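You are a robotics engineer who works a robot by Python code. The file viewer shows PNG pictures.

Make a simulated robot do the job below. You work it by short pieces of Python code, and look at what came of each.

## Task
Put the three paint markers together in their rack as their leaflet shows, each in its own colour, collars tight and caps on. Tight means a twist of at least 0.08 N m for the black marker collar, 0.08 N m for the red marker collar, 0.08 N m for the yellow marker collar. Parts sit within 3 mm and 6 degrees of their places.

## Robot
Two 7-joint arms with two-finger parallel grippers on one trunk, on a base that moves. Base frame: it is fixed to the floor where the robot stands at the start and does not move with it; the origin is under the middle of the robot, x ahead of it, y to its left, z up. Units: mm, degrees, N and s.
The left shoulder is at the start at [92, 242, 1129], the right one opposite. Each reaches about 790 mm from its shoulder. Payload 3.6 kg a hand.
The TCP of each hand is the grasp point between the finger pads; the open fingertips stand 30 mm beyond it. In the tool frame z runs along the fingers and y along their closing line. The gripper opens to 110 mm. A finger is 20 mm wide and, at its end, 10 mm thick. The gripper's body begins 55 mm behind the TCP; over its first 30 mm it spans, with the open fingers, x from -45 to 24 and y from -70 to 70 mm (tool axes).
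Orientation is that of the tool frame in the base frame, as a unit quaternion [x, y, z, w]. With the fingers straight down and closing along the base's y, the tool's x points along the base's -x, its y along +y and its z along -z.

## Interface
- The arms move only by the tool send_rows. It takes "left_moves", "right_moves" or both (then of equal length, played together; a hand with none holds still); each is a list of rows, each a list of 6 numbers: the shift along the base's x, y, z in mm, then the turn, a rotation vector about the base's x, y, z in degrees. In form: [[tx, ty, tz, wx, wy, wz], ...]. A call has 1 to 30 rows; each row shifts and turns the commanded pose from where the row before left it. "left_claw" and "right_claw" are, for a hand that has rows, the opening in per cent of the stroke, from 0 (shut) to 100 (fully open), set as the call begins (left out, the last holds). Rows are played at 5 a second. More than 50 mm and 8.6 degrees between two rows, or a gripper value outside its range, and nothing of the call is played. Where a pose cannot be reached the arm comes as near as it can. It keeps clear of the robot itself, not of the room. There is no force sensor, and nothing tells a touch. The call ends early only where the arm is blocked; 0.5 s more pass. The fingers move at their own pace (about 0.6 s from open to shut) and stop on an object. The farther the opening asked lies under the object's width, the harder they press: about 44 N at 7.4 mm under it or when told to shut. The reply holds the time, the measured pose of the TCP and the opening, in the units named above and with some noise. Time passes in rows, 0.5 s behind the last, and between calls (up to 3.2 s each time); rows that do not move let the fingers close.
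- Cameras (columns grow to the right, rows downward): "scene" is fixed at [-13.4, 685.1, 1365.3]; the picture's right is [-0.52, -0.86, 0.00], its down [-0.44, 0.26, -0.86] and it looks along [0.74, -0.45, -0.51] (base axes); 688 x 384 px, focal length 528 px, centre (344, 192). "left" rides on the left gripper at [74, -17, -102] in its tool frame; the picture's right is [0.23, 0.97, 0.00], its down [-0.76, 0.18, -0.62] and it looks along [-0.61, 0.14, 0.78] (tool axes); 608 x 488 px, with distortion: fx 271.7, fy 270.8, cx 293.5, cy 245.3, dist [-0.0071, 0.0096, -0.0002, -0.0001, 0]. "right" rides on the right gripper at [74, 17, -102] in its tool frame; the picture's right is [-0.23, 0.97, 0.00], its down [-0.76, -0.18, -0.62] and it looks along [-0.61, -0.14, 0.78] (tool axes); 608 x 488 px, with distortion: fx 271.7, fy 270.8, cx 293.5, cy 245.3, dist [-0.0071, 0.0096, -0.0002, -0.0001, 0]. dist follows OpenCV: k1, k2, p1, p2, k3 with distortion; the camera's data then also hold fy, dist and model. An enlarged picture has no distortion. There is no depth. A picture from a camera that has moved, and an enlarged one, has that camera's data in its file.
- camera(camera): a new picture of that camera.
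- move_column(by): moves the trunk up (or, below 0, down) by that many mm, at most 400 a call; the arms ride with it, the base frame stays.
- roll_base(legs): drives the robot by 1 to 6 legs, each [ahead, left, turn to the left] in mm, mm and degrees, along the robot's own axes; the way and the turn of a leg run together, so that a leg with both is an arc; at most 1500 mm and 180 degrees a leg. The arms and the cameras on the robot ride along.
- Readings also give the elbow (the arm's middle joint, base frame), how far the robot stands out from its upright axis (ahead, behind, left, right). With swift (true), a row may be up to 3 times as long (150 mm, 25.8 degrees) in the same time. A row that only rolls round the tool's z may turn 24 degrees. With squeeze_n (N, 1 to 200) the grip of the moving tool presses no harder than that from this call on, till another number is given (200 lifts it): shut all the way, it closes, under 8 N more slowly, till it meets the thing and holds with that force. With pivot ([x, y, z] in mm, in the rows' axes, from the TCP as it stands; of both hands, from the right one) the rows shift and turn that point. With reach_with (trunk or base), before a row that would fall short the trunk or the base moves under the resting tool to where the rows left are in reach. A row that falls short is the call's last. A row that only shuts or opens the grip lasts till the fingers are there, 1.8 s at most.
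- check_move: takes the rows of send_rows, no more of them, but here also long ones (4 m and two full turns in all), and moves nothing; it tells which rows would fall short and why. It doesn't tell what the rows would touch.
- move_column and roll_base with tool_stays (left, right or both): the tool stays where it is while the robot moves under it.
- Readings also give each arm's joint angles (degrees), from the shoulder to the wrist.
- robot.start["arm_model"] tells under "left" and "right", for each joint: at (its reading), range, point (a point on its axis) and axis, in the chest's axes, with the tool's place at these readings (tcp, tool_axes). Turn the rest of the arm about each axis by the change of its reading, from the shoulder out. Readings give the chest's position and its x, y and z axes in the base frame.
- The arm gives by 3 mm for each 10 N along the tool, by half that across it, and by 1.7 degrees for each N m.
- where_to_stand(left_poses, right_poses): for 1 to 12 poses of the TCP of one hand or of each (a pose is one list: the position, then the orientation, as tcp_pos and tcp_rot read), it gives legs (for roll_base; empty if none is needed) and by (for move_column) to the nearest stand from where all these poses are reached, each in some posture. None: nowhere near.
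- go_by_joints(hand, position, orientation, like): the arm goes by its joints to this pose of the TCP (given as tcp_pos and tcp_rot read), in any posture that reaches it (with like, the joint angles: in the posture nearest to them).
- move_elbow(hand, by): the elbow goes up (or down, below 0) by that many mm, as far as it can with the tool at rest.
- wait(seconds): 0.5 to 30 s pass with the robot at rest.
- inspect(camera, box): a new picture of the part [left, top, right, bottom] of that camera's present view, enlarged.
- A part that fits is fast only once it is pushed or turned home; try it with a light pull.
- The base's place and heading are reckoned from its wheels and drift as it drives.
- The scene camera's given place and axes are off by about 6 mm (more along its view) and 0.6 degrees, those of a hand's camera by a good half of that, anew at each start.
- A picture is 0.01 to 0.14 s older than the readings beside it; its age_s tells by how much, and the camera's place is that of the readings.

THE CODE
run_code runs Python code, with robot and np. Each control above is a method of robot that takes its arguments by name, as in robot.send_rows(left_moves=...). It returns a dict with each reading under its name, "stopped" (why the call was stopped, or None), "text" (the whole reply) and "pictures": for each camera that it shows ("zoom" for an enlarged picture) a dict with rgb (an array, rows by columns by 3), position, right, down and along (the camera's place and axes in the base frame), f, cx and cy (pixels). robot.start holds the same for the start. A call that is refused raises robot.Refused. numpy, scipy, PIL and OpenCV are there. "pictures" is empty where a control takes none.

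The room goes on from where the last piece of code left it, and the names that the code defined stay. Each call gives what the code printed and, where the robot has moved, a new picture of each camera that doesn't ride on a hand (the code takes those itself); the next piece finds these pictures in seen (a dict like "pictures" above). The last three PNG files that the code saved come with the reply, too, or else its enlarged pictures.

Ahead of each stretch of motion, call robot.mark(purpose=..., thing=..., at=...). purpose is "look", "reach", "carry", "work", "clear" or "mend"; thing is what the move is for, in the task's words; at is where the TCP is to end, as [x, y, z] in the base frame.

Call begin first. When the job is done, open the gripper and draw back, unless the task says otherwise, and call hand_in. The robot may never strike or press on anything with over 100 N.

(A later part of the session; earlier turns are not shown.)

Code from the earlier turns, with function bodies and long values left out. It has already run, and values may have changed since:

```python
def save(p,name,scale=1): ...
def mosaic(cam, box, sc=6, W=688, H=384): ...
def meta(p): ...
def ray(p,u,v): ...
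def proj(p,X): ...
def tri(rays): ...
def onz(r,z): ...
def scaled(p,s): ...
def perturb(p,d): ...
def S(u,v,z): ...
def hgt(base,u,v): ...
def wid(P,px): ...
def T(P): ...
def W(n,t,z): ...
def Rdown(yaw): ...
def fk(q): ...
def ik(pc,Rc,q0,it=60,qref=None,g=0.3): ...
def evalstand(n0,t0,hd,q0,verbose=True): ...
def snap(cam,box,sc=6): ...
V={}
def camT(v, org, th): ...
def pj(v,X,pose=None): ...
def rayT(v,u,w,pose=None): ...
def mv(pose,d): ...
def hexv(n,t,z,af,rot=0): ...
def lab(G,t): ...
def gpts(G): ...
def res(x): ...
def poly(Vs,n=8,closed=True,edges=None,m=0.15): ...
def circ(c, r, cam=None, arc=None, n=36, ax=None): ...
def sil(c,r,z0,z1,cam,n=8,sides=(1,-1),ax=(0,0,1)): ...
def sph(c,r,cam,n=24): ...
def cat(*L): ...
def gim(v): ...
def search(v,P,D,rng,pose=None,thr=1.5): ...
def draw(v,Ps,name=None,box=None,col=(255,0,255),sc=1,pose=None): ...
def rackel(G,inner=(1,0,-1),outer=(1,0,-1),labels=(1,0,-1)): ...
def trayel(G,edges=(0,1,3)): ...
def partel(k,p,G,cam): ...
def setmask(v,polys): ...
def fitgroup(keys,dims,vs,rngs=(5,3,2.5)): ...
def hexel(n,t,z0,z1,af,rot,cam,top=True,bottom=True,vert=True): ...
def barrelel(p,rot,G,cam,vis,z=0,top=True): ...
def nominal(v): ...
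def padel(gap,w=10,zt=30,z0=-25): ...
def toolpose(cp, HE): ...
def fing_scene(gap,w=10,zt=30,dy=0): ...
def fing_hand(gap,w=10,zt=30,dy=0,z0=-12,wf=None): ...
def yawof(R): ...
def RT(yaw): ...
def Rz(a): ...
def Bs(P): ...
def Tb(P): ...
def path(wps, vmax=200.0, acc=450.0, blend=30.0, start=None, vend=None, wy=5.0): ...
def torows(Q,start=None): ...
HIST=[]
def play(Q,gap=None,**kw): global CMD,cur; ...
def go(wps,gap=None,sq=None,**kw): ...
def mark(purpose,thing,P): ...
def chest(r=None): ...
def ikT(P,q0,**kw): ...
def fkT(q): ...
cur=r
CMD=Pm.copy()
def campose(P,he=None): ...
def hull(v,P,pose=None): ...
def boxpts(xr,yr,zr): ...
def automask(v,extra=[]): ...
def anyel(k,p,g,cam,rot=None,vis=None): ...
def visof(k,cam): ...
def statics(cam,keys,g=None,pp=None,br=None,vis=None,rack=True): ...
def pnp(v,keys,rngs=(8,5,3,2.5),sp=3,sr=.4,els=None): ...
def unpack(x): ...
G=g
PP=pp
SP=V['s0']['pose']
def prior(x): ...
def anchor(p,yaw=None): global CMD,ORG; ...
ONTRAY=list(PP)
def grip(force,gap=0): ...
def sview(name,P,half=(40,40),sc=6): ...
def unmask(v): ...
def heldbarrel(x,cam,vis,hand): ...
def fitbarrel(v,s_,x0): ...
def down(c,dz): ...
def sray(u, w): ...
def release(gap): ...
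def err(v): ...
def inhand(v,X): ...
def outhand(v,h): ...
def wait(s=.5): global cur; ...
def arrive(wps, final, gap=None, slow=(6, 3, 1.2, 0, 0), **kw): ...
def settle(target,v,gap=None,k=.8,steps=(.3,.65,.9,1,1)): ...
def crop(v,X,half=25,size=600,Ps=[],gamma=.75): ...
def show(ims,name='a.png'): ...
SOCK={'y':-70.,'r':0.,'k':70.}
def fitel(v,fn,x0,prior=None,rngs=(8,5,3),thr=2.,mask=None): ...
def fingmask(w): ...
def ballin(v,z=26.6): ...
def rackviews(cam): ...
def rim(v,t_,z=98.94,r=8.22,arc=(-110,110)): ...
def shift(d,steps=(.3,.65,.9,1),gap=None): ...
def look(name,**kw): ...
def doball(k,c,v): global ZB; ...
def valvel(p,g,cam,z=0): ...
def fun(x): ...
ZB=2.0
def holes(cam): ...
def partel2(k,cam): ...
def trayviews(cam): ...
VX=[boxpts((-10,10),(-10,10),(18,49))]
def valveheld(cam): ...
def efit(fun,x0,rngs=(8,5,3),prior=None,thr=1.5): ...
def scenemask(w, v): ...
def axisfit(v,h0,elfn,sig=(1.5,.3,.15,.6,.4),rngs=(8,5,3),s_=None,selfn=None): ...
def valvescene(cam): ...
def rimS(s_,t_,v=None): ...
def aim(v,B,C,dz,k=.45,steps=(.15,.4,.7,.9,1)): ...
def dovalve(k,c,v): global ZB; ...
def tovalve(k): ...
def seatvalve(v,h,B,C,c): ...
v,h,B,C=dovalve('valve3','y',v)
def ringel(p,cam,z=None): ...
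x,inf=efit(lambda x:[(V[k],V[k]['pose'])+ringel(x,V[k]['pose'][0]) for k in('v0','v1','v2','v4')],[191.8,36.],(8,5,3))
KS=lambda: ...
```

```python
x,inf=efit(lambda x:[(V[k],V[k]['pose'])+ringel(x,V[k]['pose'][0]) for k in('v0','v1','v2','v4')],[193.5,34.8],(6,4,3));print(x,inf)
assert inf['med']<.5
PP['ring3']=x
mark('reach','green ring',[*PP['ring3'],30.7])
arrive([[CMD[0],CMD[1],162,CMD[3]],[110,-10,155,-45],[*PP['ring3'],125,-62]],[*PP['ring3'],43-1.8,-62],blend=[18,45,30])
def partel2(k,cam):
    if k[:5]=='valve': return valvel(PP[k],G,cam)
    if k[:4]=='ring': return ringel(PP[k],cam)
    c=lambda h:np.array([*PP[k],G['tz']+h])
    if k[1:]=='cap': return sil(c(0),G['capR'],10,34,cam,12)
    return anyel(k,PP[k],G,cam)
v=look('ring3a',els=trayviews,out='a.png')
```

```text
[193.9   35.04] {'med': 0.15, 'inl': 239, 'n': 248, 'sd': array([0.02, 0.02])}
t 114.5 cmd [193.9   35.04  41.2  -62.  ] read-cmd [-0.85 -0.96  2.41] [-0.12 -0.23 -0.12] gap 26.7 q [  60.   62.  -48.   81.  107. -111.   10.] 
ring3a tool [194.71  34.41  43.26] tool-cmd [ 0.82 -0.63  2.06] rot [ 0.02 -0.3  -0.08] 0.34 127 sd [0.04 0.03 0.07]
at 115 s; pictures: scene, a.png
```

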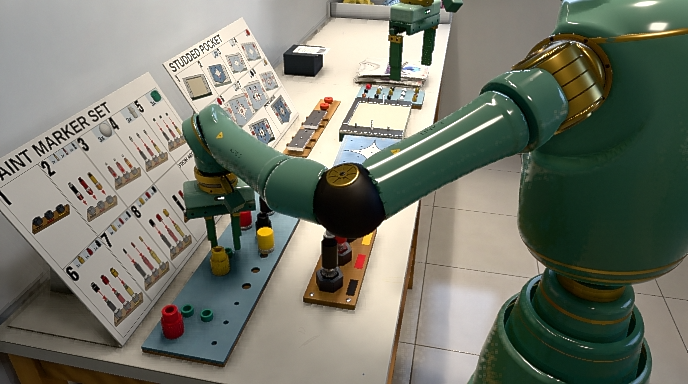

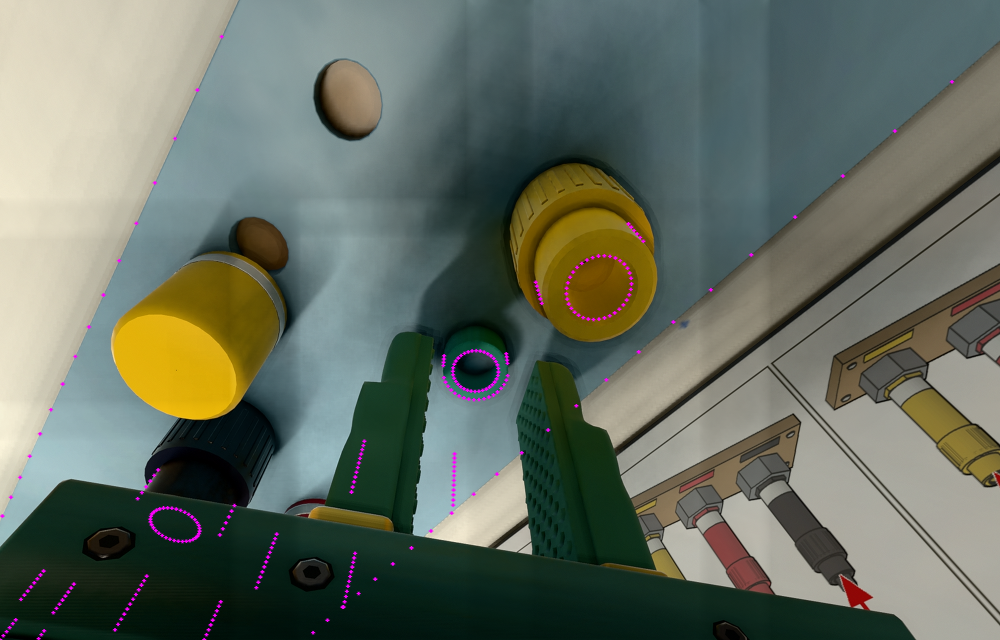

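```python
print(cur['text'])
s_=snap('scene',[135,135,390,375],6);s_['pose']=SP;V['s115']=s_
draw(s_,[partel2(k,SP[0])[0] for k in ONTRAY],'a.png')
print('cap top',onz(rayT(v,168/.5,365/.5),37.5))
q0=np.array(HIST[-2]['r']['left_joint angles']);q1=np.array(cur['left_joint angles']);print(fkT(q0),fkT(q1))
```

```text
time: 114.5
left_tcp_pos: [730.8, 470.2, 836.2]
left_tcp_rot: [0.136, 0.991, 0.001, 0.002]
left_finger_gap: 26.7
left_joint angles: [59.7, 61.5, -47.5, 81.0, 106.8, -110.7, 10.2]
left_elbow: [448.7, 392.1, 1026.8]
right_tcp_pos: [784.8, 46.7, 1069.8]
right_tcp_rot: [-0.193, 0.981, 0.0, -0.001]
right_finger_gap: 110.1
right_joint angles: [128.1, 2.9, -93.8, 93.1, -96.6, 104.6, -124.4]
right_elbow: [862.0, -232.8, 1265.0]
left joints allow a turn about the tool's z of: [180.0, -160.0]
trunk travel left (down, up): [-245.0, 518.0]
robot x, y, heading: [428.9, -164.7, 22.0]
stands out: [577.0, 314.0, 577.0, 301.0]
chest position: [496.8, -135.2, 1130.1]
chest axes: [[0.907, 0.3693, -0.2026], [-0.3772, 0.9261, -0.0003], [0.1875, 0.0766, 0.9793]]
cap top [130.96   2.3   37.5 ]
(array([ -1.61, -71.48, 128.26]), array([[-0.93,  0.37, -0.  ],
       [ 0.37,  0.93,  0.  ],
       [ 0.  ,  0.  , -1.  ]]), array([-62.8 , 209.61, 286.93])) (array([192.97,  33.53,  42.03]), array([[-0.47,  0.88,  0.  ],
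       [ 0.88,  0.47, -0.  ],
       [-0.  ,  0.  , -1.  ]]), array([-55.86, 182.86, 236.14]))
at 115 s; pictures: a.png
```

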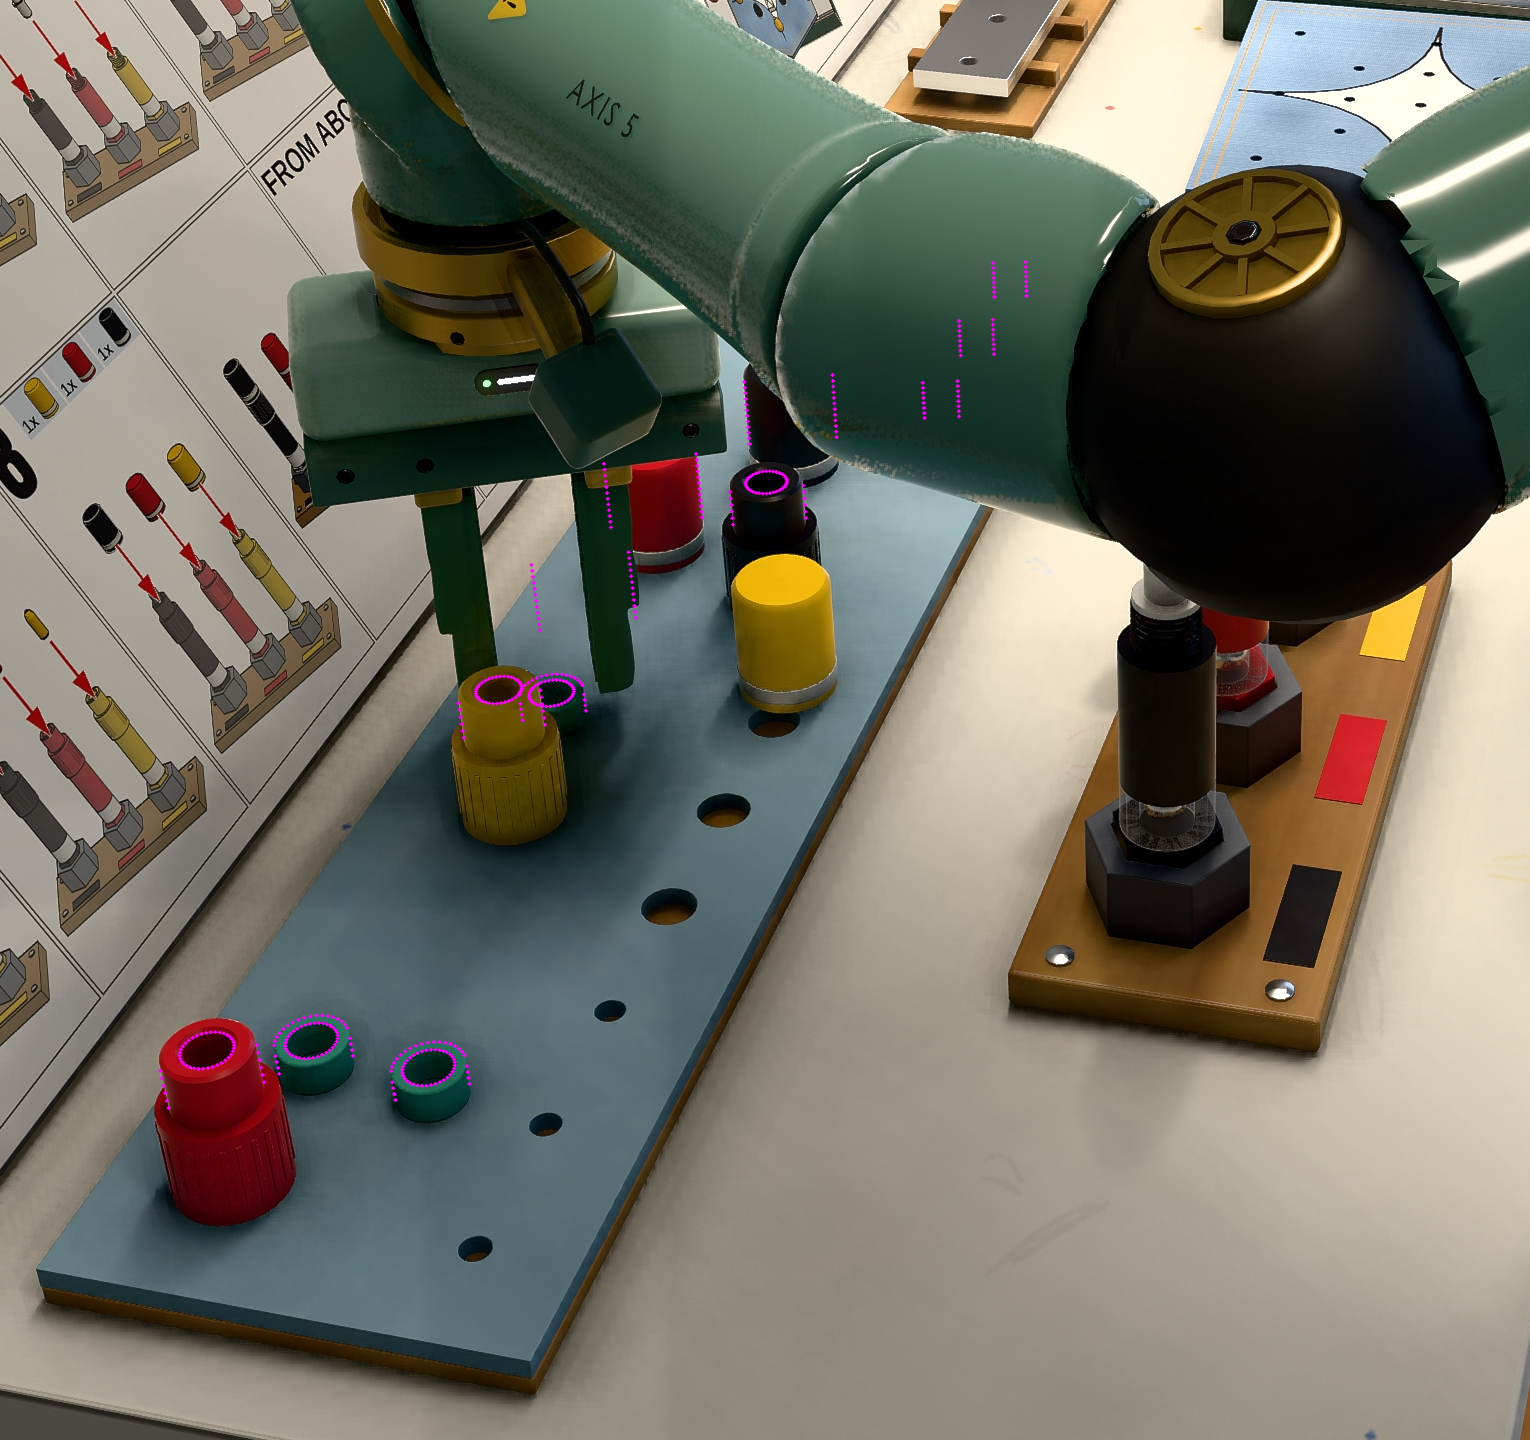

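```python
def capel(p,cam,z=None):
    z=G['tz'] if z is None else z;c=lambda h:np.array([p[0],p[1],z+h]);return sil(c(0),G['capR'],10,34,cam,12)
x,inf=efit(lambda x:[(V[k],V[k]['pose'])+capel(x,V[k]['pose'][0]) for k in('s115','ring3a')],[131,2.3],(8,5,3));print('yellow cap',x,inf);PP['ycap']=x
RX=[boxpts((-10,10),(-10,10),(18,33))]
def ringheld(cam): # origin: underside
    c=lambda z:np.array([0,0,z])
    return cat(circ(c(G['ringh']),G['ringr'],n=48),circ(c(G['ringh']),G['ringR'],cam,(130,230),n=30),circ(c(0.2),G['ringR'],cam,(-50,50),n=30))
def valvetop(v,t_,x0=None):
    def fn(x,cam):
        c=lambda z:np.array([x[0],x[1],z])
        return cat(circ(c(100.95),G['flR'],cam,(-80,80),n=40),circ(c(98.95),G['flR'],cam,(-60,60),n=30),circ(c(100.95),G['vtr'],cam,(-60,60),n=30))
    x,inf=fitel(v,fn,[0,t_] if x0 is None else x0,mask=fingmask,rngs=(6,4,2.5));print('valve',x,inf['med'],inf['inl']);return x,fn(x,v['pose'][0])[0]
def doring(k,c,v,yaw=-25):
    global ZB
    settle(np.r_[PP[k],30.8],v,k=.6)
    grip(12);ONTRAY.remove(k)
    v=look(k+'g',extra=RX,els=trayviews);assert 17<cur['left_finger_gap']<19
    h,o,Q,P=axisfit(v,inhand(v,[*PP[k],G['tz']])*[1,0,1],ringheld,sig=(1.5,.3,.4,.6,.4));t_=SOCK[c]
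    i0=crop(v,o+[0,0,5],25,500,Ps=P)
    mark('carry','green ring',[0,t_,132])
    o=RT(yaw)@(h*[1,0,1]);fin=np.array([-o[0],t_-o[1],117+h[2]-ZB,yaw])
    arrive([[CMD[0],CMD[1],135,CMD[3]],[80,(CMD[1]+1.3*t_)/2.3,175,(yaw+CMD[3])/2],[fin[0],fin[1],177,yaw]],fin,blend=[40,45,15])
    return h,i0
def ringhover(k,c,h,i0):
    global ZB
    t_=SOCK[c]
    v=look(k+'h',extra=RX,els=rackviews);ZB=err(v)[2]
    s_=sview('s',[0,t_,110],(25,25))
    h,B,Q,P=axisfit(v,h*[1,0,1],ringheld);C0=rim(v,t_,arc=(-1,1));C,PC=valvetop(v,t_,C0);print('ring',B)
    mod=np.vstack([circ(B,9.15)[0],circ([*C,100.95],9.17)[0],sil([*C,0],5.88,103,110,SP[0])[0]])
    show([i0]+[crop(w,B-[0,0,5],25,500,Ps=[P[0],PC] if w is v else [mod]) for w in(v,s_)])
    return v,h,B,C
h,i0=doring('ring3','y',v)
print(fkT(np.array(cur['left_joint angles']))[2],Tb(cur['left_elbow']))
```

```text
yellow cap [131.5   6.8] {'med': 0.3, 'inl': 28, 'n': 48, 'sd': array([0.06, 0.25])}
t 115.6 cmd [193.41  35.42  28.74 -62.  ] read-cmd [-0.72 -1.4   0.67] [-0.12 -0.23 -0.12] gap 26.7 q [  58.   61.  -47.   80.  105. -109.    9.] 
t 116.9 cmd [193.41  35.42  28.74 -62.  ] read-cmd [-0.5  -1.05  0.47] [ 0.    0.   -0.01] gap 17.6 q [  58.   61.  -48.   80.  105. -109.    9.] 
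ring3g tool [193.92  34.58  30.55] tool-cmd [ 0.51 -0.84  1.81] rot [ 0.09 -0.18 -0.1 ] 0.6 65 sd [0.04 0.03 0.12]
in hand [ 0.88 -0.   30.63] tilt [-0.34  0.03] 0.25 73 sd [0.12 0.05 0.19 0.28 0.24]
t 120.5 cmd [  0.8  -70.37 145.68 -25.  ] read-cmd [-0.53  0.18  0.93] [ 0.09 -0.07 -0.04] gap 17.6 q [  80.   71.  -65.  132.  129. -121.  100.] 
[-60.91 209.74 299.05] [-60.07 209.51 300.11]
at 121 s; pictures: scene, 842_zoom.png, 843_zoom.png, 844_zoom.png
```

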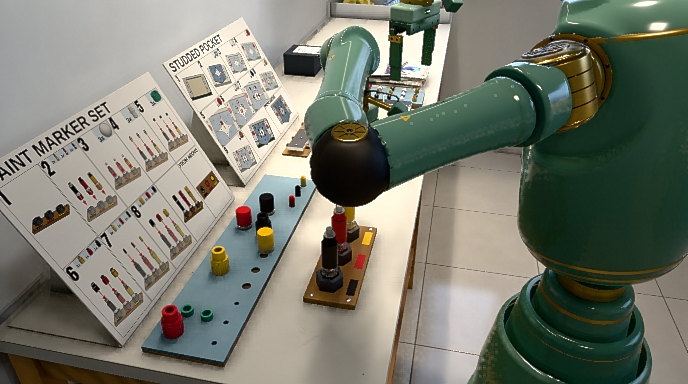

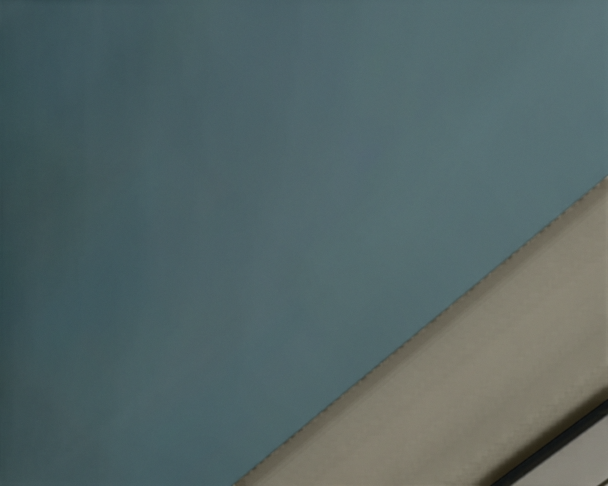

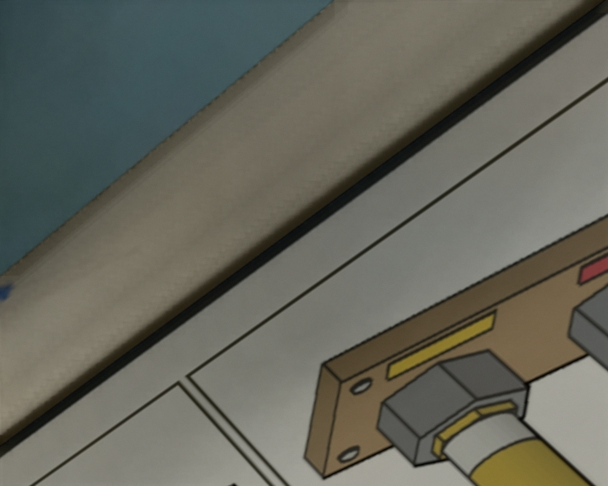

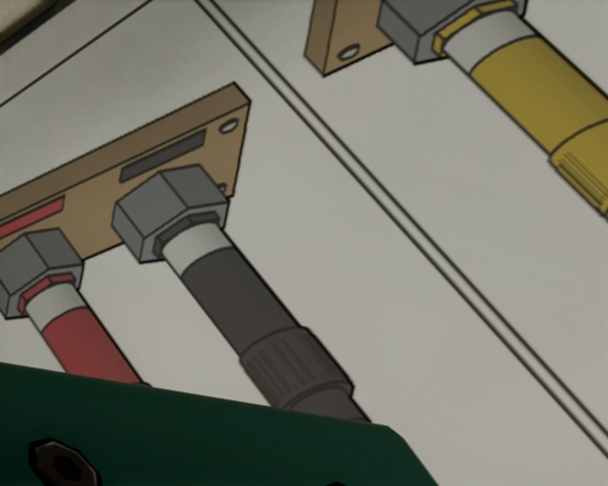

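```python
r=robot.move_elbow(hand='left',by=100);cur=r
print(r['stopped'],r['left_joint angles'],Tb(r['left_elbow']),Tb(r['left_tcp_pos'])-CMD[:3])
v,h,B,C=ringhover('ring3','y',h,i0)
tour=np.array([[0,-70,180,-25],[162,186,100,-15],[162,186,30,-15],[162,186,150,-15],[0,0,180,-25],[0,0,130,-25],[0,0,180,-25],[195,184,100,-60],[195,184,30,-60],[195,184,150,-60],[0,70,180,-25],[197,224,100,-20],[197,224,35,-20],[0,0,200,-20],[131,-231,150,-20],[131,-231,40,-20],[131,-231,150,-20],[0,-70,220,-20],[171,-111,40,-20]])
print(robot.check_move(left_moves=torows(tour[:10]))['text'])
print(robot.check_move(left_moves=torows(tour[10:]))['text'])
```

```text
None [137.3, 68.5, -129.0, 132.3, 123.3, -92.9, 86.0] [-63.49 205.71 395.01] [-0.11  0.17  1.43]
ring3h tool [  1.19 -70.26 148.7 ] tool-cmd [0.39 0.12 3.02] rot [-0.07 -0.08  0.03] 0.34 340 sd [0.06 0.06 0.08]
in hand [ 0.87  0.03 30.63] tilt [-0.3   0.01] 0.26 71 sd [0.07 0.05 0.09 0.28 0.24]
rim [ -0.34 -69.91] 0.23 60
valve [ -0.36 -70.65] 0.48 41
ring [  0.45 -69.9  118.06]
every row is in reach
every row is in reach
at 122 s; pictures: scene, a.png
```

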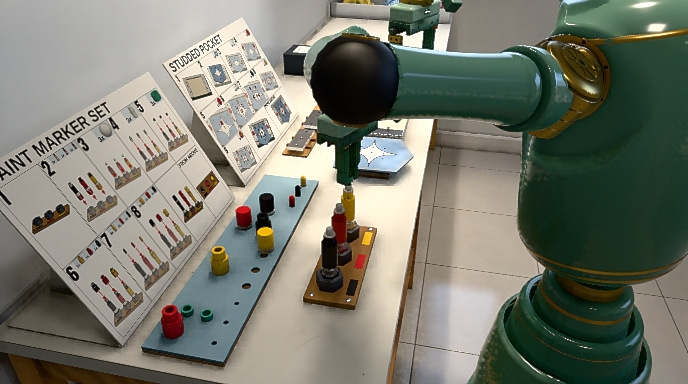

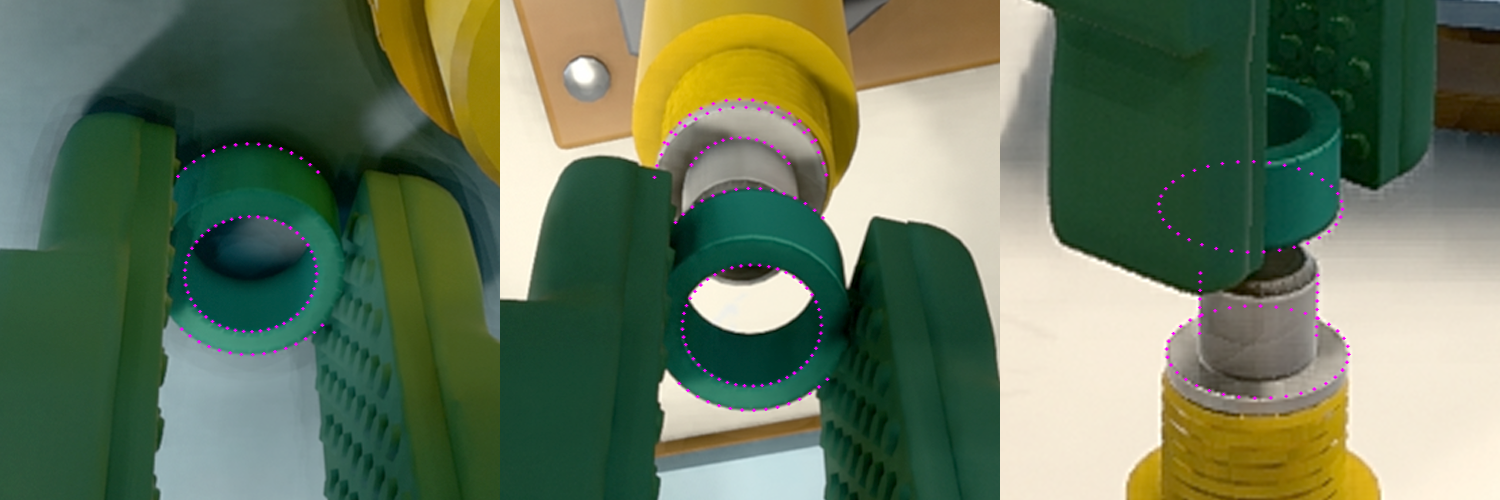

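```python
def seatring(v,h,B,C,c):
    aim(v,B,C,-(B[2]-100.95)-1.,k=.6,steps=(.07,.17,.3,.45,.62,.8,.93,1))
    v=look('rs'+c,extra=RX,els=rackviews)
    h2,o,Q,P=axisfit(v,h,ringheld);print('ring',o)
    s_=sview('s',[0,SOCK[c],110],(25,25))
    show([crop(w,o,25,400,Ps=[circ([*o[:2],100.95],9.17)[0]]) for i,w in enumerate((v,s_))],'b.png')
    assert abs(o[2]-100.95)<1.0 and np.abs(h2-h).max()<.6
    mark('clear','green ring',[0,SOCK[c],160])
seatring(v,h,B,C,'y')
release(27)
def toring(k,yaw):
    mark('reach','green ring',[*PP[k],30.7])
    arrive([[CMD[0],CMD[1],166,CMD[3]],[90,(CMD[1]+PP[k][1])/2,160,(yaw+CMD[3])/2],[*PP[k],120,yaw]],[*PP[k],43.5-2.2,yaw],blend=[18,50,30])
    v=look(k+'a',els=trayviews,out='c.png')
    assert np.abs(err(v)[:2]).max()<2 and 0<err(v)[2]<3.8
    return v
v=toring('ring1',-15)
```

```text
t 124.2 cmd [  0.14 -71.07 127.57 -25.  ] read-cmd [ 1.37 -0.28  1.74] [ 0.03 -0.16 -0.06] gap 17.6 q [ 130.   69. -126.  132.  119.  -92.   86.] 
rsy tool [  1.01 -71.07 131.05] tool-cmd [0.86 0.01 3.48] rot [ 0.03 -0.22 -0.  ] 0.4 260 sd [0.06 0.06 0.09]
in hand [ 0.86  0.01 30.64] tilt [-0.09 -0.1 ] 0.27 65 sd [0.07 0.05 0.09 0.29 0.24]
ring [  0.35 -70.67 100.41]
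t 124.8 cmd [  0.14 -71.07 127.57 -25.  ] read-cmd [-0.26 -0.59  0.14] [ 0.19 -0.13 -0.06] gap 26.7 q [ 130.   69. -126.  132.  118.  -92.   87.] 
t 128.5 cmd [162.38 186.36  41.3  -15.  ] read-cmd [-0.33 -0.96  1.61] [ 0.06  0.1  -0.39] gap 26.7 q [ 114.   82. -124.   80.  119.  -82.   28.] 
ring1a tool [162.52 186.28  43.69] tool-cmd [ 0.14 -0.09  2.39] rot [ 0.12  0.06 -0.3 ] 0.18 152 sd [0.05 0.05 0.07]
at 129 s; pictures: scene, b.png, c.png
```

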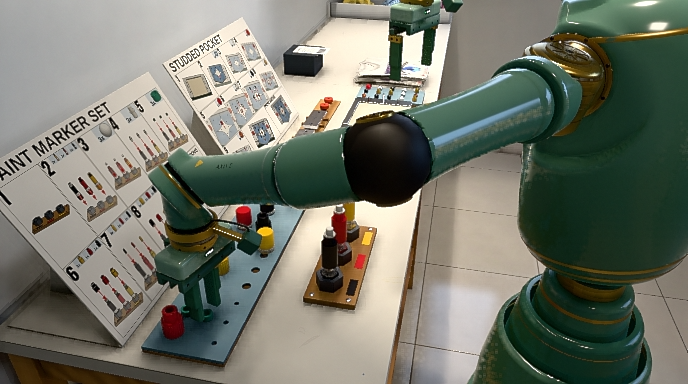

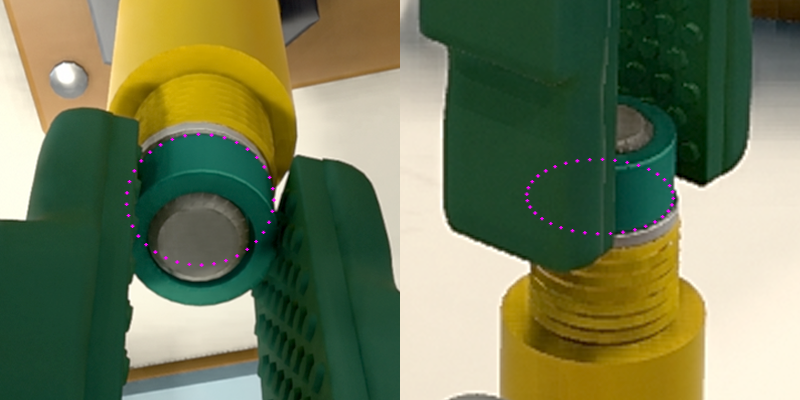

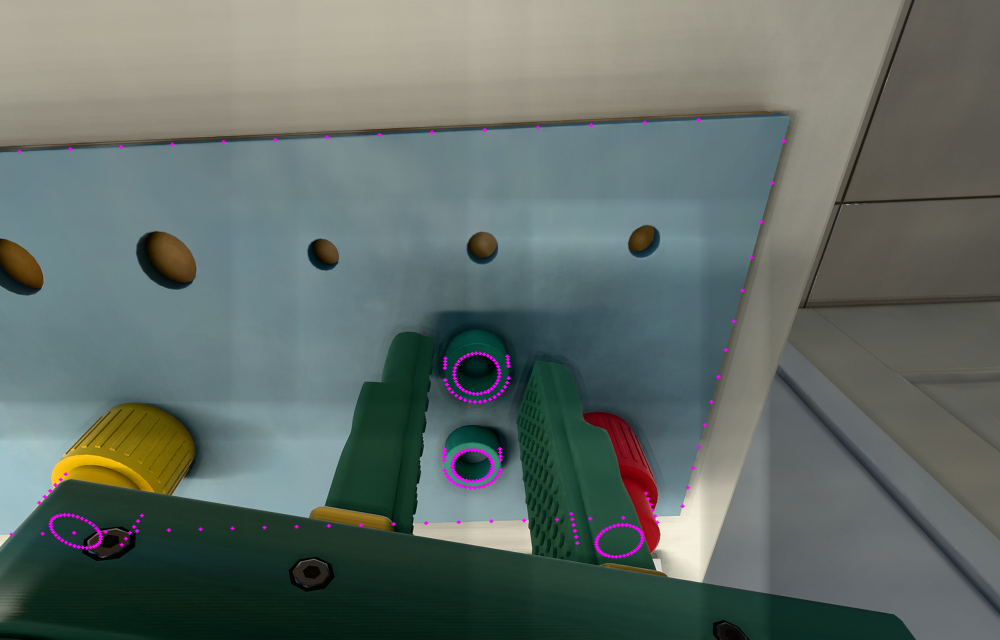

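```python
HOLES={}
for nm,t_,r_ in[('ball1',231.18,4.),('ball2',189.22,4.),('ball3',147.23,4.),('valve1',104.92,7.5),('valve2',62.94,7.5)]:
    x,inf=efit(lambda x:[(V[k],V[k]['pose'])+circ([x[0],x[1],G['tz']],x[2],n=32) for k in('s115','ring1a')],[131.03,t_,r_],(5,3,2.5));print(nm,x,inf['med']);HOLES[nm]=x
def trayviews(cam): return cat(trayel(G,(0,1,2,3)),*[partel2(k,cam) for k in KS()],*[circ([x[0],x[1],G['tz']],x[2],n=20) for x in HOLES.values()])
ZB=2.4
h,i0=doring('ring1','r',v)
v,h,B,C=ringhover('ring1','r',h,i0)
```

```text
ball1 [131.08 230.89   4.  ] 0.16
ball2 [131.08 188.89   4.03] 0.16
ball3 [131.1  146.87   4.02] 0.15
valve1 [131.11 104.84   7.51] 0.17
valve2 [131.14  62.84   7.45] 0.2
t 130.0 cmd [162.29 186.42  28.41 -15.  ] read-cmd [-1.43 -0.48  0.4 ] [0.16 0.04 0.08] gap 26.7 q [ 112.   81. -124.   78.  119.  -79.   27.] 
t 130.9 cmd [162.29 186.42  28.41 -15.  ] read-cmd [ 0.49 -0.18  1.1 ] [0.22 0.14 0.19] gap 17.7 q [ 112.   81. -124.   78.  119.  -79.   27.] 
ring1g tool [163.19 186.85  30.78] tool-cmd [0.9  0.43 2.36] rot [0.09 0.17 0.27] 0.17 159 sd [0.03 0.03 0.04]
in hand [-0.3   0.01 31.22] tilt [-0.22 -0.  ] 0.4 63 sd [0.14 0.06 0.22 0.3  0.24]
t 134.4 cmd [ -0.27   0.13 145.82 -25.  ] read-cmd [-1.43  0.47  1.59] [-0.13 -0.19  0.3 ] gap 17.4 q [ 118.   87. -106.  134.  125. -109.   81.] 
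ring1h tool [ -0.66   1.43 147.46] tool-cmd [-0.39  1.3   1.64] rot [-0.14 -0.23  0.23] 0.34 306 sd [0.07 0.07 0.08]
in hand [-0.3   0.05 31.21] tilt [-0.41  0.02] 0.2 72 sd [0.07 0.05 0.09 0.28 0.24]
rim [-0.75  0.13] 0.01 34
valve [-0.69  0.24] 0.19 24
ring [ -0.24   1.27 116.26]
at 134 s; pictures: scene, a.png
```

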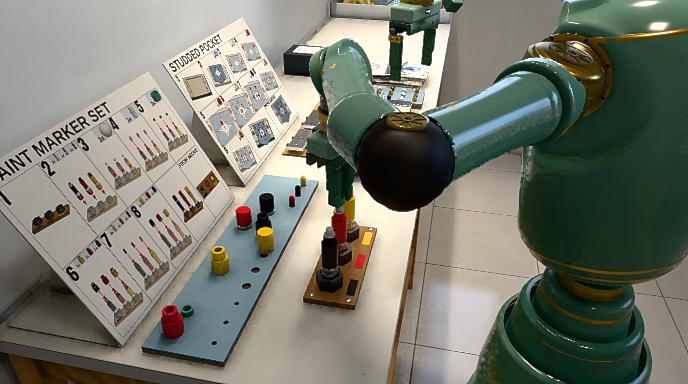

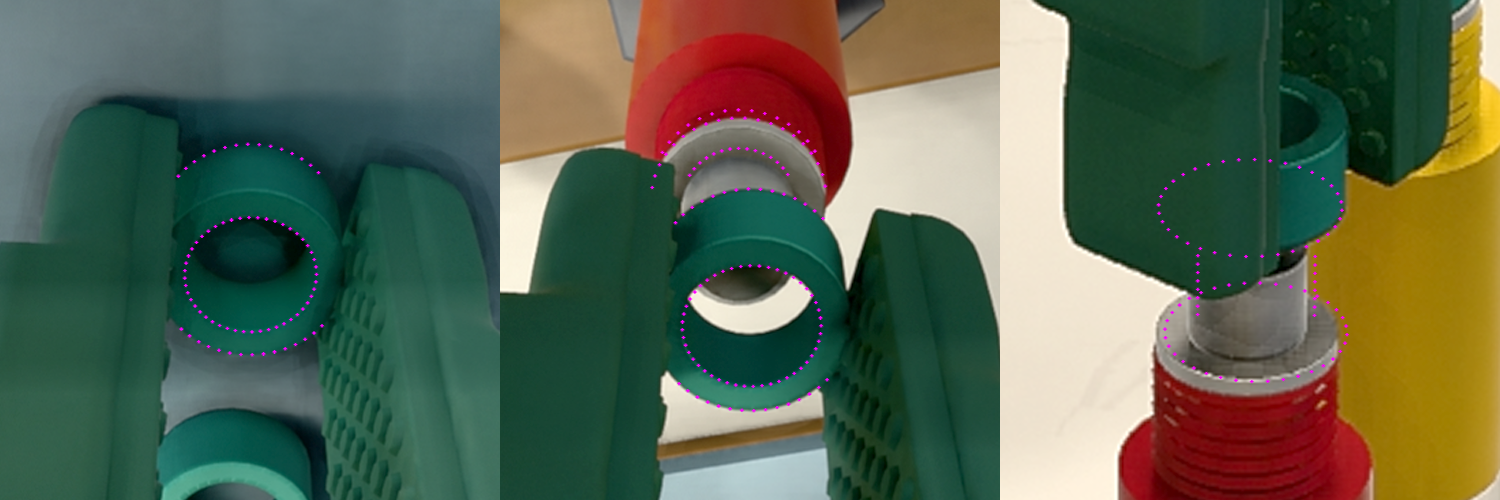

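```python
def valvetop2(v,s_,t_,x0=None):
    w=unmask(v);fingmask(w);s2=unmask(s_);scenemask(s2,v)
    def fun(x):
        c=lambda z:np.array([x[0],x[1],z]);cam=w['pose'][0]
        return [(w,w['pose'])+cat(circ(c(100.95),G['flR'],cam,(-80,80),n=40),circ(c(98.95),G['flR'],cam,(-60,60),n=30),circ(c(100.95),G['vtr'],cam,(-60,60),n=30)),
                (s2,SP)+cat(circ(c(100.95),G['flR'],SP[0],(-110,110),n=50),circ(c(98.95),G['flR'],SP[0],(-70,70),n=30),sil(c(0),G['vtr'],103,108,SP[0],8))]
    best=None
    for d in(-.8,0,.8):
        x,inf=efit(fun,[d,t_],(4,3,2.5),None,2.)
        if best is None or inf['inl']>best[1]['inl']: best=(x,inf)
    x,inf=best;print('valve',x,inf['med'],inf['inl'],inf['n']);return x,[f[2] for f in fun(x)]
def ringscene(cam):
    c=lambda z:np.array([0,0,z]);return cat(sil(c(0),G['ringR'],1.5,8.5,cam,10),circ(c(.2),G['ringR'],cam,(-85,85),n=30),circ(c(G['ringh']),G['ringr'],n=30))
def ringhover(k,c,h,i0,v=None):
    global ZB
    t_=SOCK[c]
    if v is None: v=look(k+'h',extra=RX,els=rackviews);ZB=err(v)[2]
    s_=sview('s',[0,t_,110],(25,25))
    h,B,Q,P=axisfit(v,h*[1,0,1],ringheld,s_=s_,selfn=ringscene,rngs=(5,3,2.5),sig=(1.5,.3,.4,.6,.4));C,PC=valvetop2(v,s_,t_);print('ring',B)
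    show([i0]+[crop(w,B-[0,0,5],25,500,Ps=[P[i],PC[i]]) for i,w in enumerate((v,s_))])
    return v,h,B,C
v,h,B,C=ringhover('ring1','r',h,i0,v)
```

```text
in hand [-0.13  0.   30.92] tilt [-0.33  0.  ] 0.32 96 sd [0.08 0.05 0.12 0.28 0.24]
valve [0.19 0.01] 0.42 82 106
ring [ -0.42   1.3  116.55]
at 134 s; pictures: a.png
```

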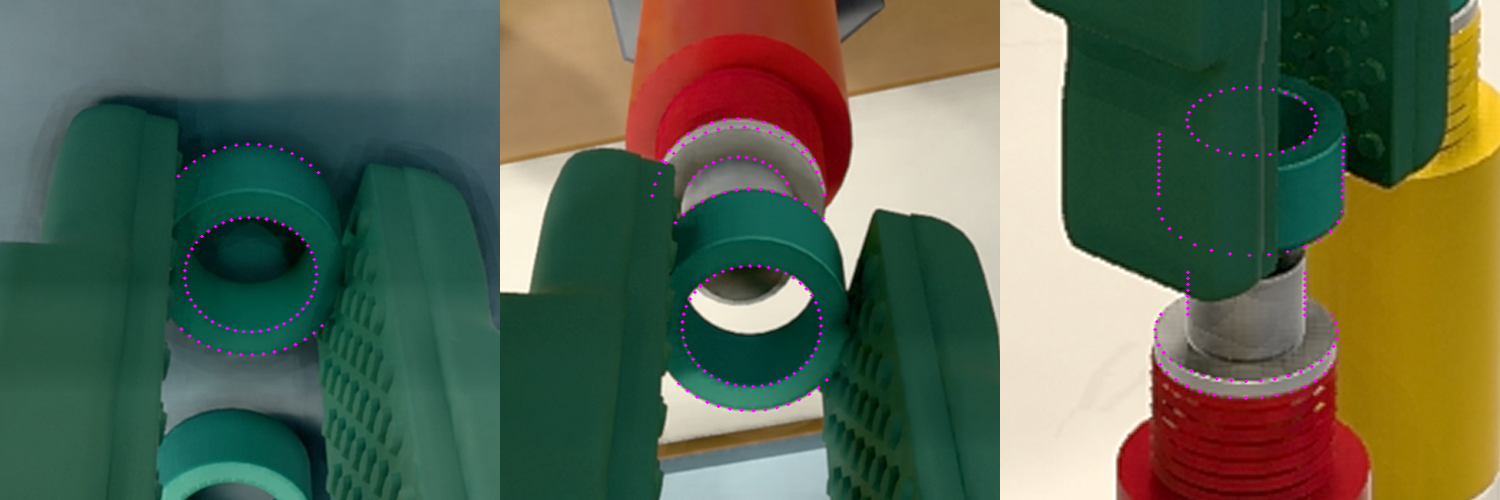

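```python
seatring(v,h,B,C,'r')
release(27)
v=toring('ring2',-65)
```

```text
t 136.4 cmd [  0.18  -0.65 129.23 -25.  ] read-cmd [-1.18 -1.25  0.88] [-0.13 -0.19  0.3 ] gap 17.4 q [ 116.   87. -107.  134.  121. -105.   80.] 
rsr tool [  0.11  -0.19 131.48] tool-cmd [-0.07  0.46  2.26] rot [-0.14 -0.28  0.22] 0.38 297 sd [0.05 0.06 0.07]
in hand [-0.11 -0.04 30.96] tilt [ 0.27 -0.11] 0.72 45 sd [0.07 0.06 0.1  0.34 0.25]
ring [  0.35  -0.34 100.52]
t 137.1 cmd [  0.18  -0.65 129.23 -25.  ] read-cmd [-1.33 -1.53  0.78] [-0.13 -0.19  0.3 ] gap 26.6 q [ 115.   87. -107.  134.  121. -105.   80.] 
t 141.1 cmd [195.28 184.03  41.3  -65.  ] read-cmd [-0.04 -0.62  0.11] [-0.06  0.09  0.09] gap 26.6 q [  97.   76. -105.   68.  121.  -84.  -25.] 
ring2a tool [195.45 184.13  42.83] tool-cmd [0.17 0.09 1.53] rot [-0.13  0.03  0.19] 0.25 212 sd [0.04 0.02 0.05]
at 141 s; pictures: scene, b.png, c.png
```

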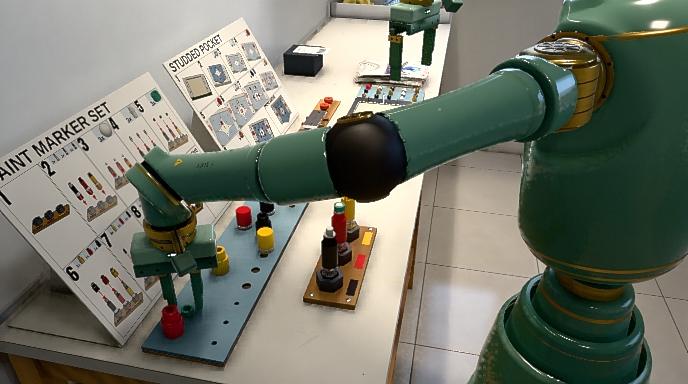

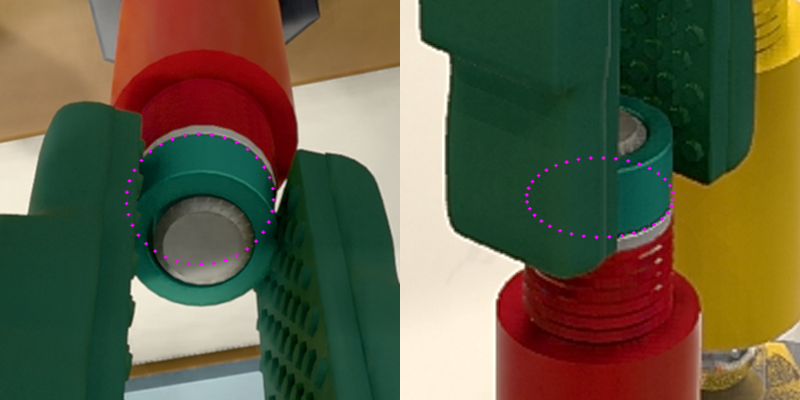

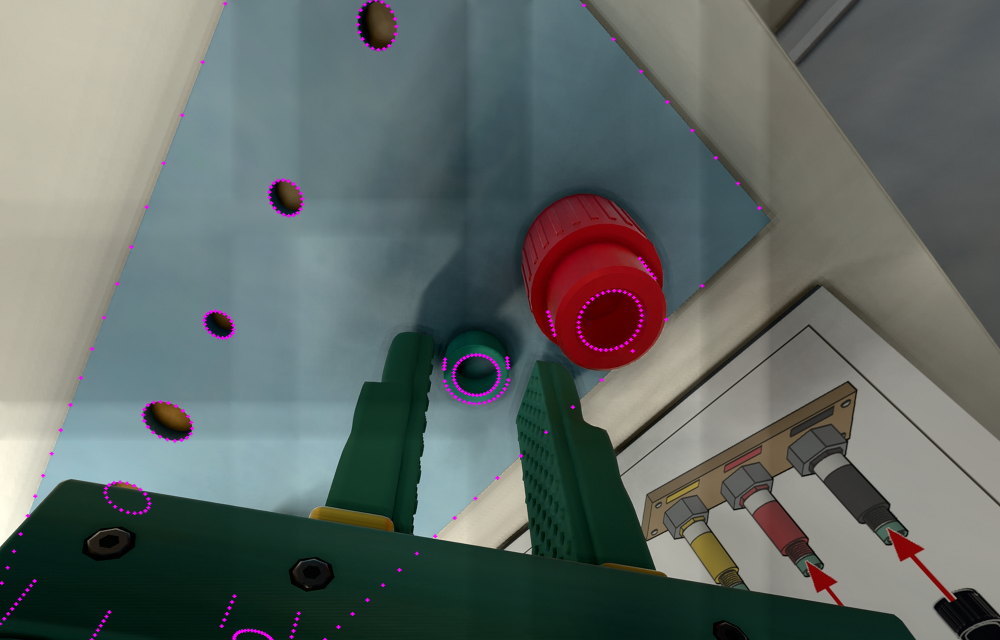

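```python
ZB=2.0
h,i0=doring('ring2','k',v)
v,h,B,C=ringhover('ring2','k',h,i0)
print(Tb(cur['left_elbow']))
```

```text
t 142.4 cmd [195.18 183.98  29.27 -65.  ] read-cmd [-0.55  0.51  1.54] [-0.06  0.09  0.09] gap 26.6 q [  95.   76. -106.   67.  121.  -82.  -26.] 
t 143.4 cmd [195.18 183.98  29.27 -65.  ] read-cmd [-0.41  0.22  1.54] [-0.13  0.19  0.09] gap 17.6 q [  95.   76. -106.   67.  121.  -82.  -26.] 
ring2g tool [195.32 183.52  30.84] tool-cmd [ 0.14 -0.46  1.57] rot [-0.13  0.17  0.19] 0.28 141 sd [0.04 0.02 0.08]
in hand [-0.09  0.04 30.87] tilt [-0.53  0.02] 0.37 74 sd [0.13 0.06 0.2  0.3  0.24]
t 147.2 cmd [ -0.09  70.04 145.87 -25.  ] read-cmd [-0.83 -1.13  0.94] [-0.32 -0.05 -0.18] gap 17.6 q [ 112.  100.  -98.  132.  127. -113.   68.] 
ring2h tool [ -0.52  70.13 147.51] tool-cmd [-0.44  0.09  1.64] rot [-0.3  -0.2  -0.17] 0.39 258 sd [0.06 0.08 0.07]
in hand [ 0.04  0.09 30.7 ] tilt [-0.21  0.01] 0.28 87 sd [0.07 0.05 0.1  0.28 0.25]
valve [-0.21 69.91] 0.44 88 106
ring [ -0.41  70.06 116.81]
[-183.73  295.63  323.81]
at 147 s; pictures: scene, a.png
```

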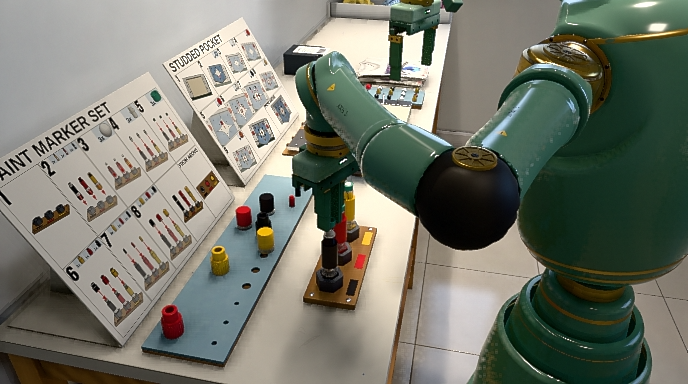

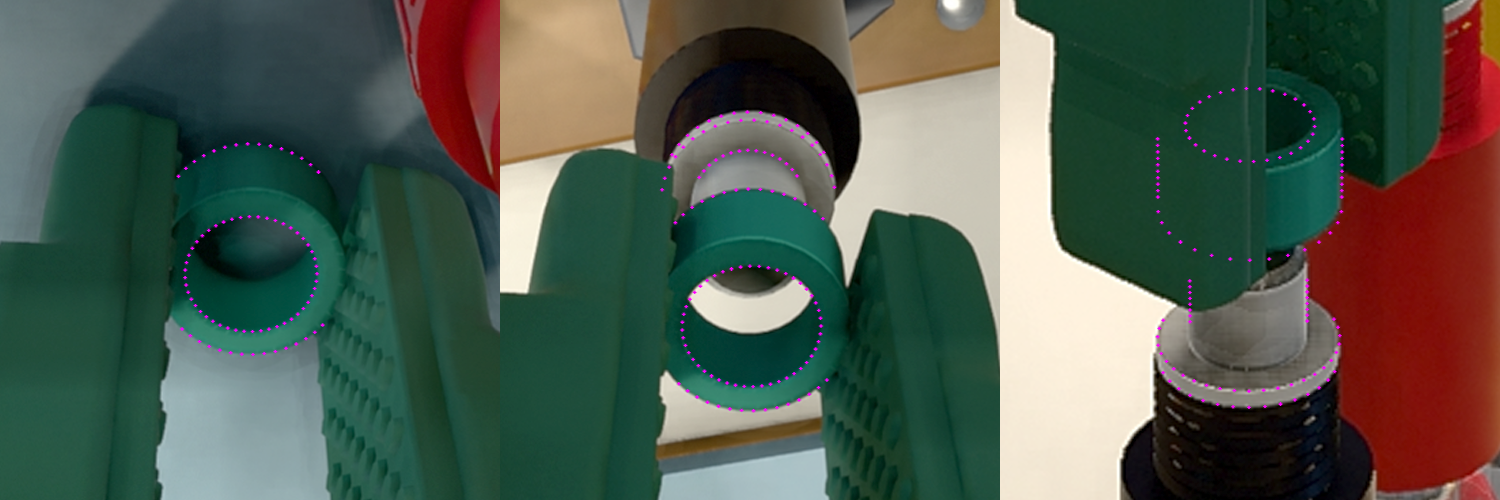

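```python
seatring(v,h,B,C,'k')
release(44)
G.update(colB=15.6,colBh=27.)
def collarel(p,g,cam,z=None):
    z=g['tz'] if z is None else z;c=lambda h:np.array([p[0],p[1],z+h])
    return cat(circ(c(g['colh']),g['colr']),circ(c(g['colBh']),g['colB'],cam,(-90,90)),circ(c(g['colBh']),g['colR'],cam,(-60,60),n=20),circ(c(.3),g['colB'],cam,(-60,60),n=24),sil(c(0),g['colR'],33,41,cam,5))
dims=['colh','colr','colB','colBh','colR']
vs=[('s115','rcollar'),('s115','ycollar'),('va1','rcollar'),('ring3a','ycollar'),('ring2a','rcollar'),('v3','ycollar'),('v3','rcollar')]
def fun(x):
    g=dict(G);g.update(zip(dims,x));return [(V[k],V[k]['pose'])+collarel(PP[p],g,V[k]['pose'][0]) for k,p in vs]
x,inf=efit(fun,[43.2,6.2,15.3,28.,11.1],(8,5,3));print(x,inf);G.update(zip(dims,x))
show([crop(V[k],[*PP[p],22],30,480,Ps=[collarel(PP[p],G,V[k]['pose'][0])[0]]) for k,p in(vs[0],vs[1],vs[2],vs[3])])
```

```text
t 149.0 cmd [ -0.06  69.92 129.01 -25.  ] read-cmd [-1.27 -0.44  1.3 ] [-0.23 -0.12 -0.18] gap 17.6 q [ 116.  100. -106.  132.  122. -110.   67.] 
rsk tool [ -0.33  70.28 130.9 ] tool-cmd [-0.27  0.36  1.89] rot [-0.25 -0.22 -0.17] 0.46 212 sd [0.06 0.07 0.06]
in hand [ 0.08  0.07 30.71] tilt [0.3  0.08] 0.38 44 sd [0.07 0.05 0.09 0.36 0.25]
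ring [ -0.25  70.24 100.19]
t 149.6 cmd [ -0.06  69.92 129.01 -25.  ] read-cmd [-1.06 -0.66  1.5 ] [-0.25  0.04 -0.18] gap 43.6 q [ 116.  100. -106.  132.  122. -110.   67.] 
[43.22  6.24 14.41 27.69 11.01] {'med': 0.37, 'inl': 559, 'n': 602, 'sd': array([0.02, 0.01, 0.02, 0.04, 0.02])}
at 150 s; pictures: scene, b.png, a.png
```

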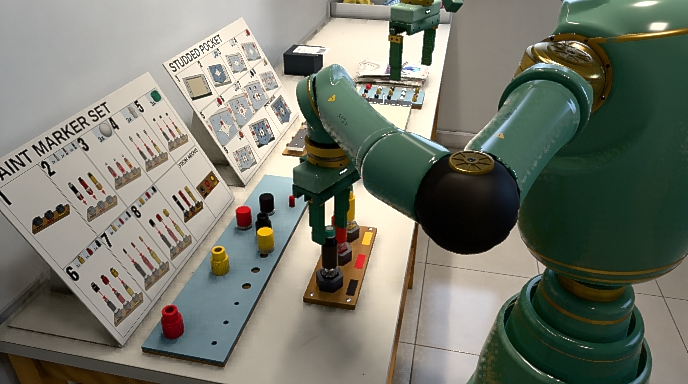

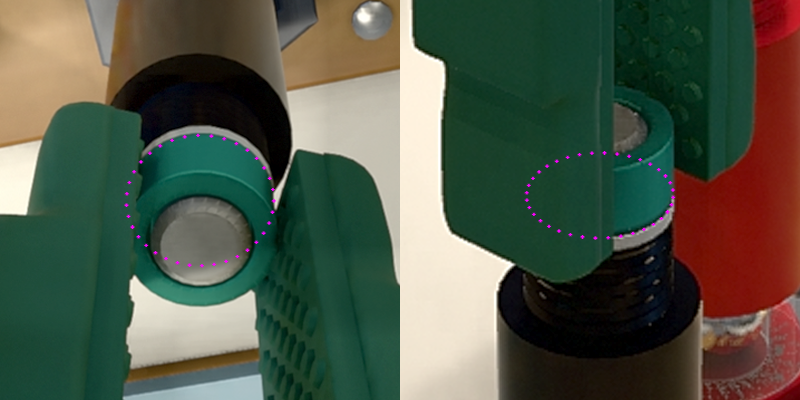

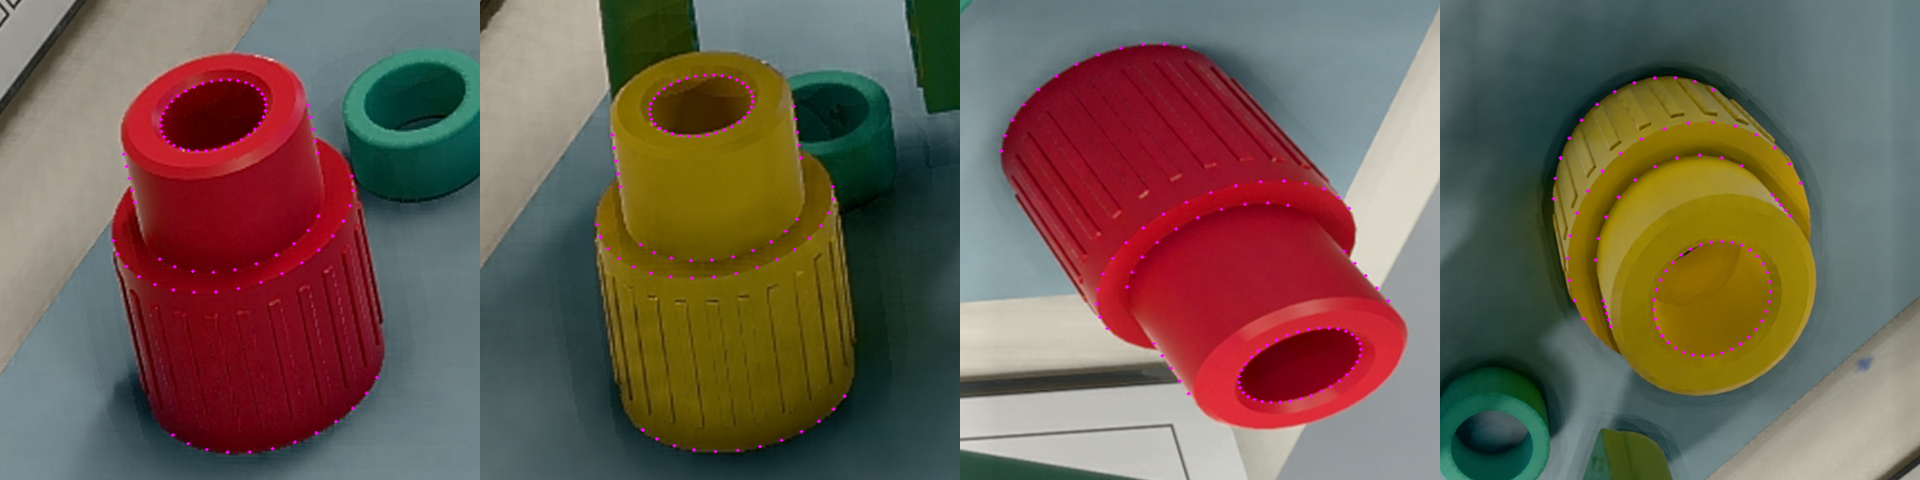

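```python
def partel2(k,cam):
    if k[:4]=='ring': return ringel(PP[k],cam)
    if k[1:]=='cap': return capel(PP[k],cam)
    if k[1:]=='collar': return collarel(PP[k],G,cam)
    return anyel(k,PP[k],G,cam)
mark('reach','red marker collar',[*PP['rcollar'],33])
wp=[[CMD[0],CMD[1],166,CMD[3]],[*PP['rcollar'],140,48],[*PP['rcollar'],100,50]]
print(robot.check_move(left_moves=torows(np.array(wp+[[*PP['rcollar'],33,50],[*PP['rcollar'],150,50],[0,0,170,50],[0,0,120,50],[0,0,118,-100],[0,0,117,-265]])))['text'])
arrive(wp[:2],[*PP['rcollar'],78-2,50],blend=[18,40],slow=(5,1.5,0,0))
v=look('rca',els=trayviews,out='a.png')
```

```text
every row is in reach
t 153.7 cmd [197.08 223.92  76.    50.  ] read-cmd [ 1.16 -1.26  1.11] [-0.12  0.11 -0.01] gap 43.6 q [ 104.   79. -108.   64.  124.  -92.   86.] 
rca tool [197.05 224.6   77.37] tool-cmd [-0.04  0.68  1.37] rot [-0.06  0.09 -0.12] 0.15 148 sd [0.07 0.08 0.11]
at 154 s; pictures: scene, a.png
```

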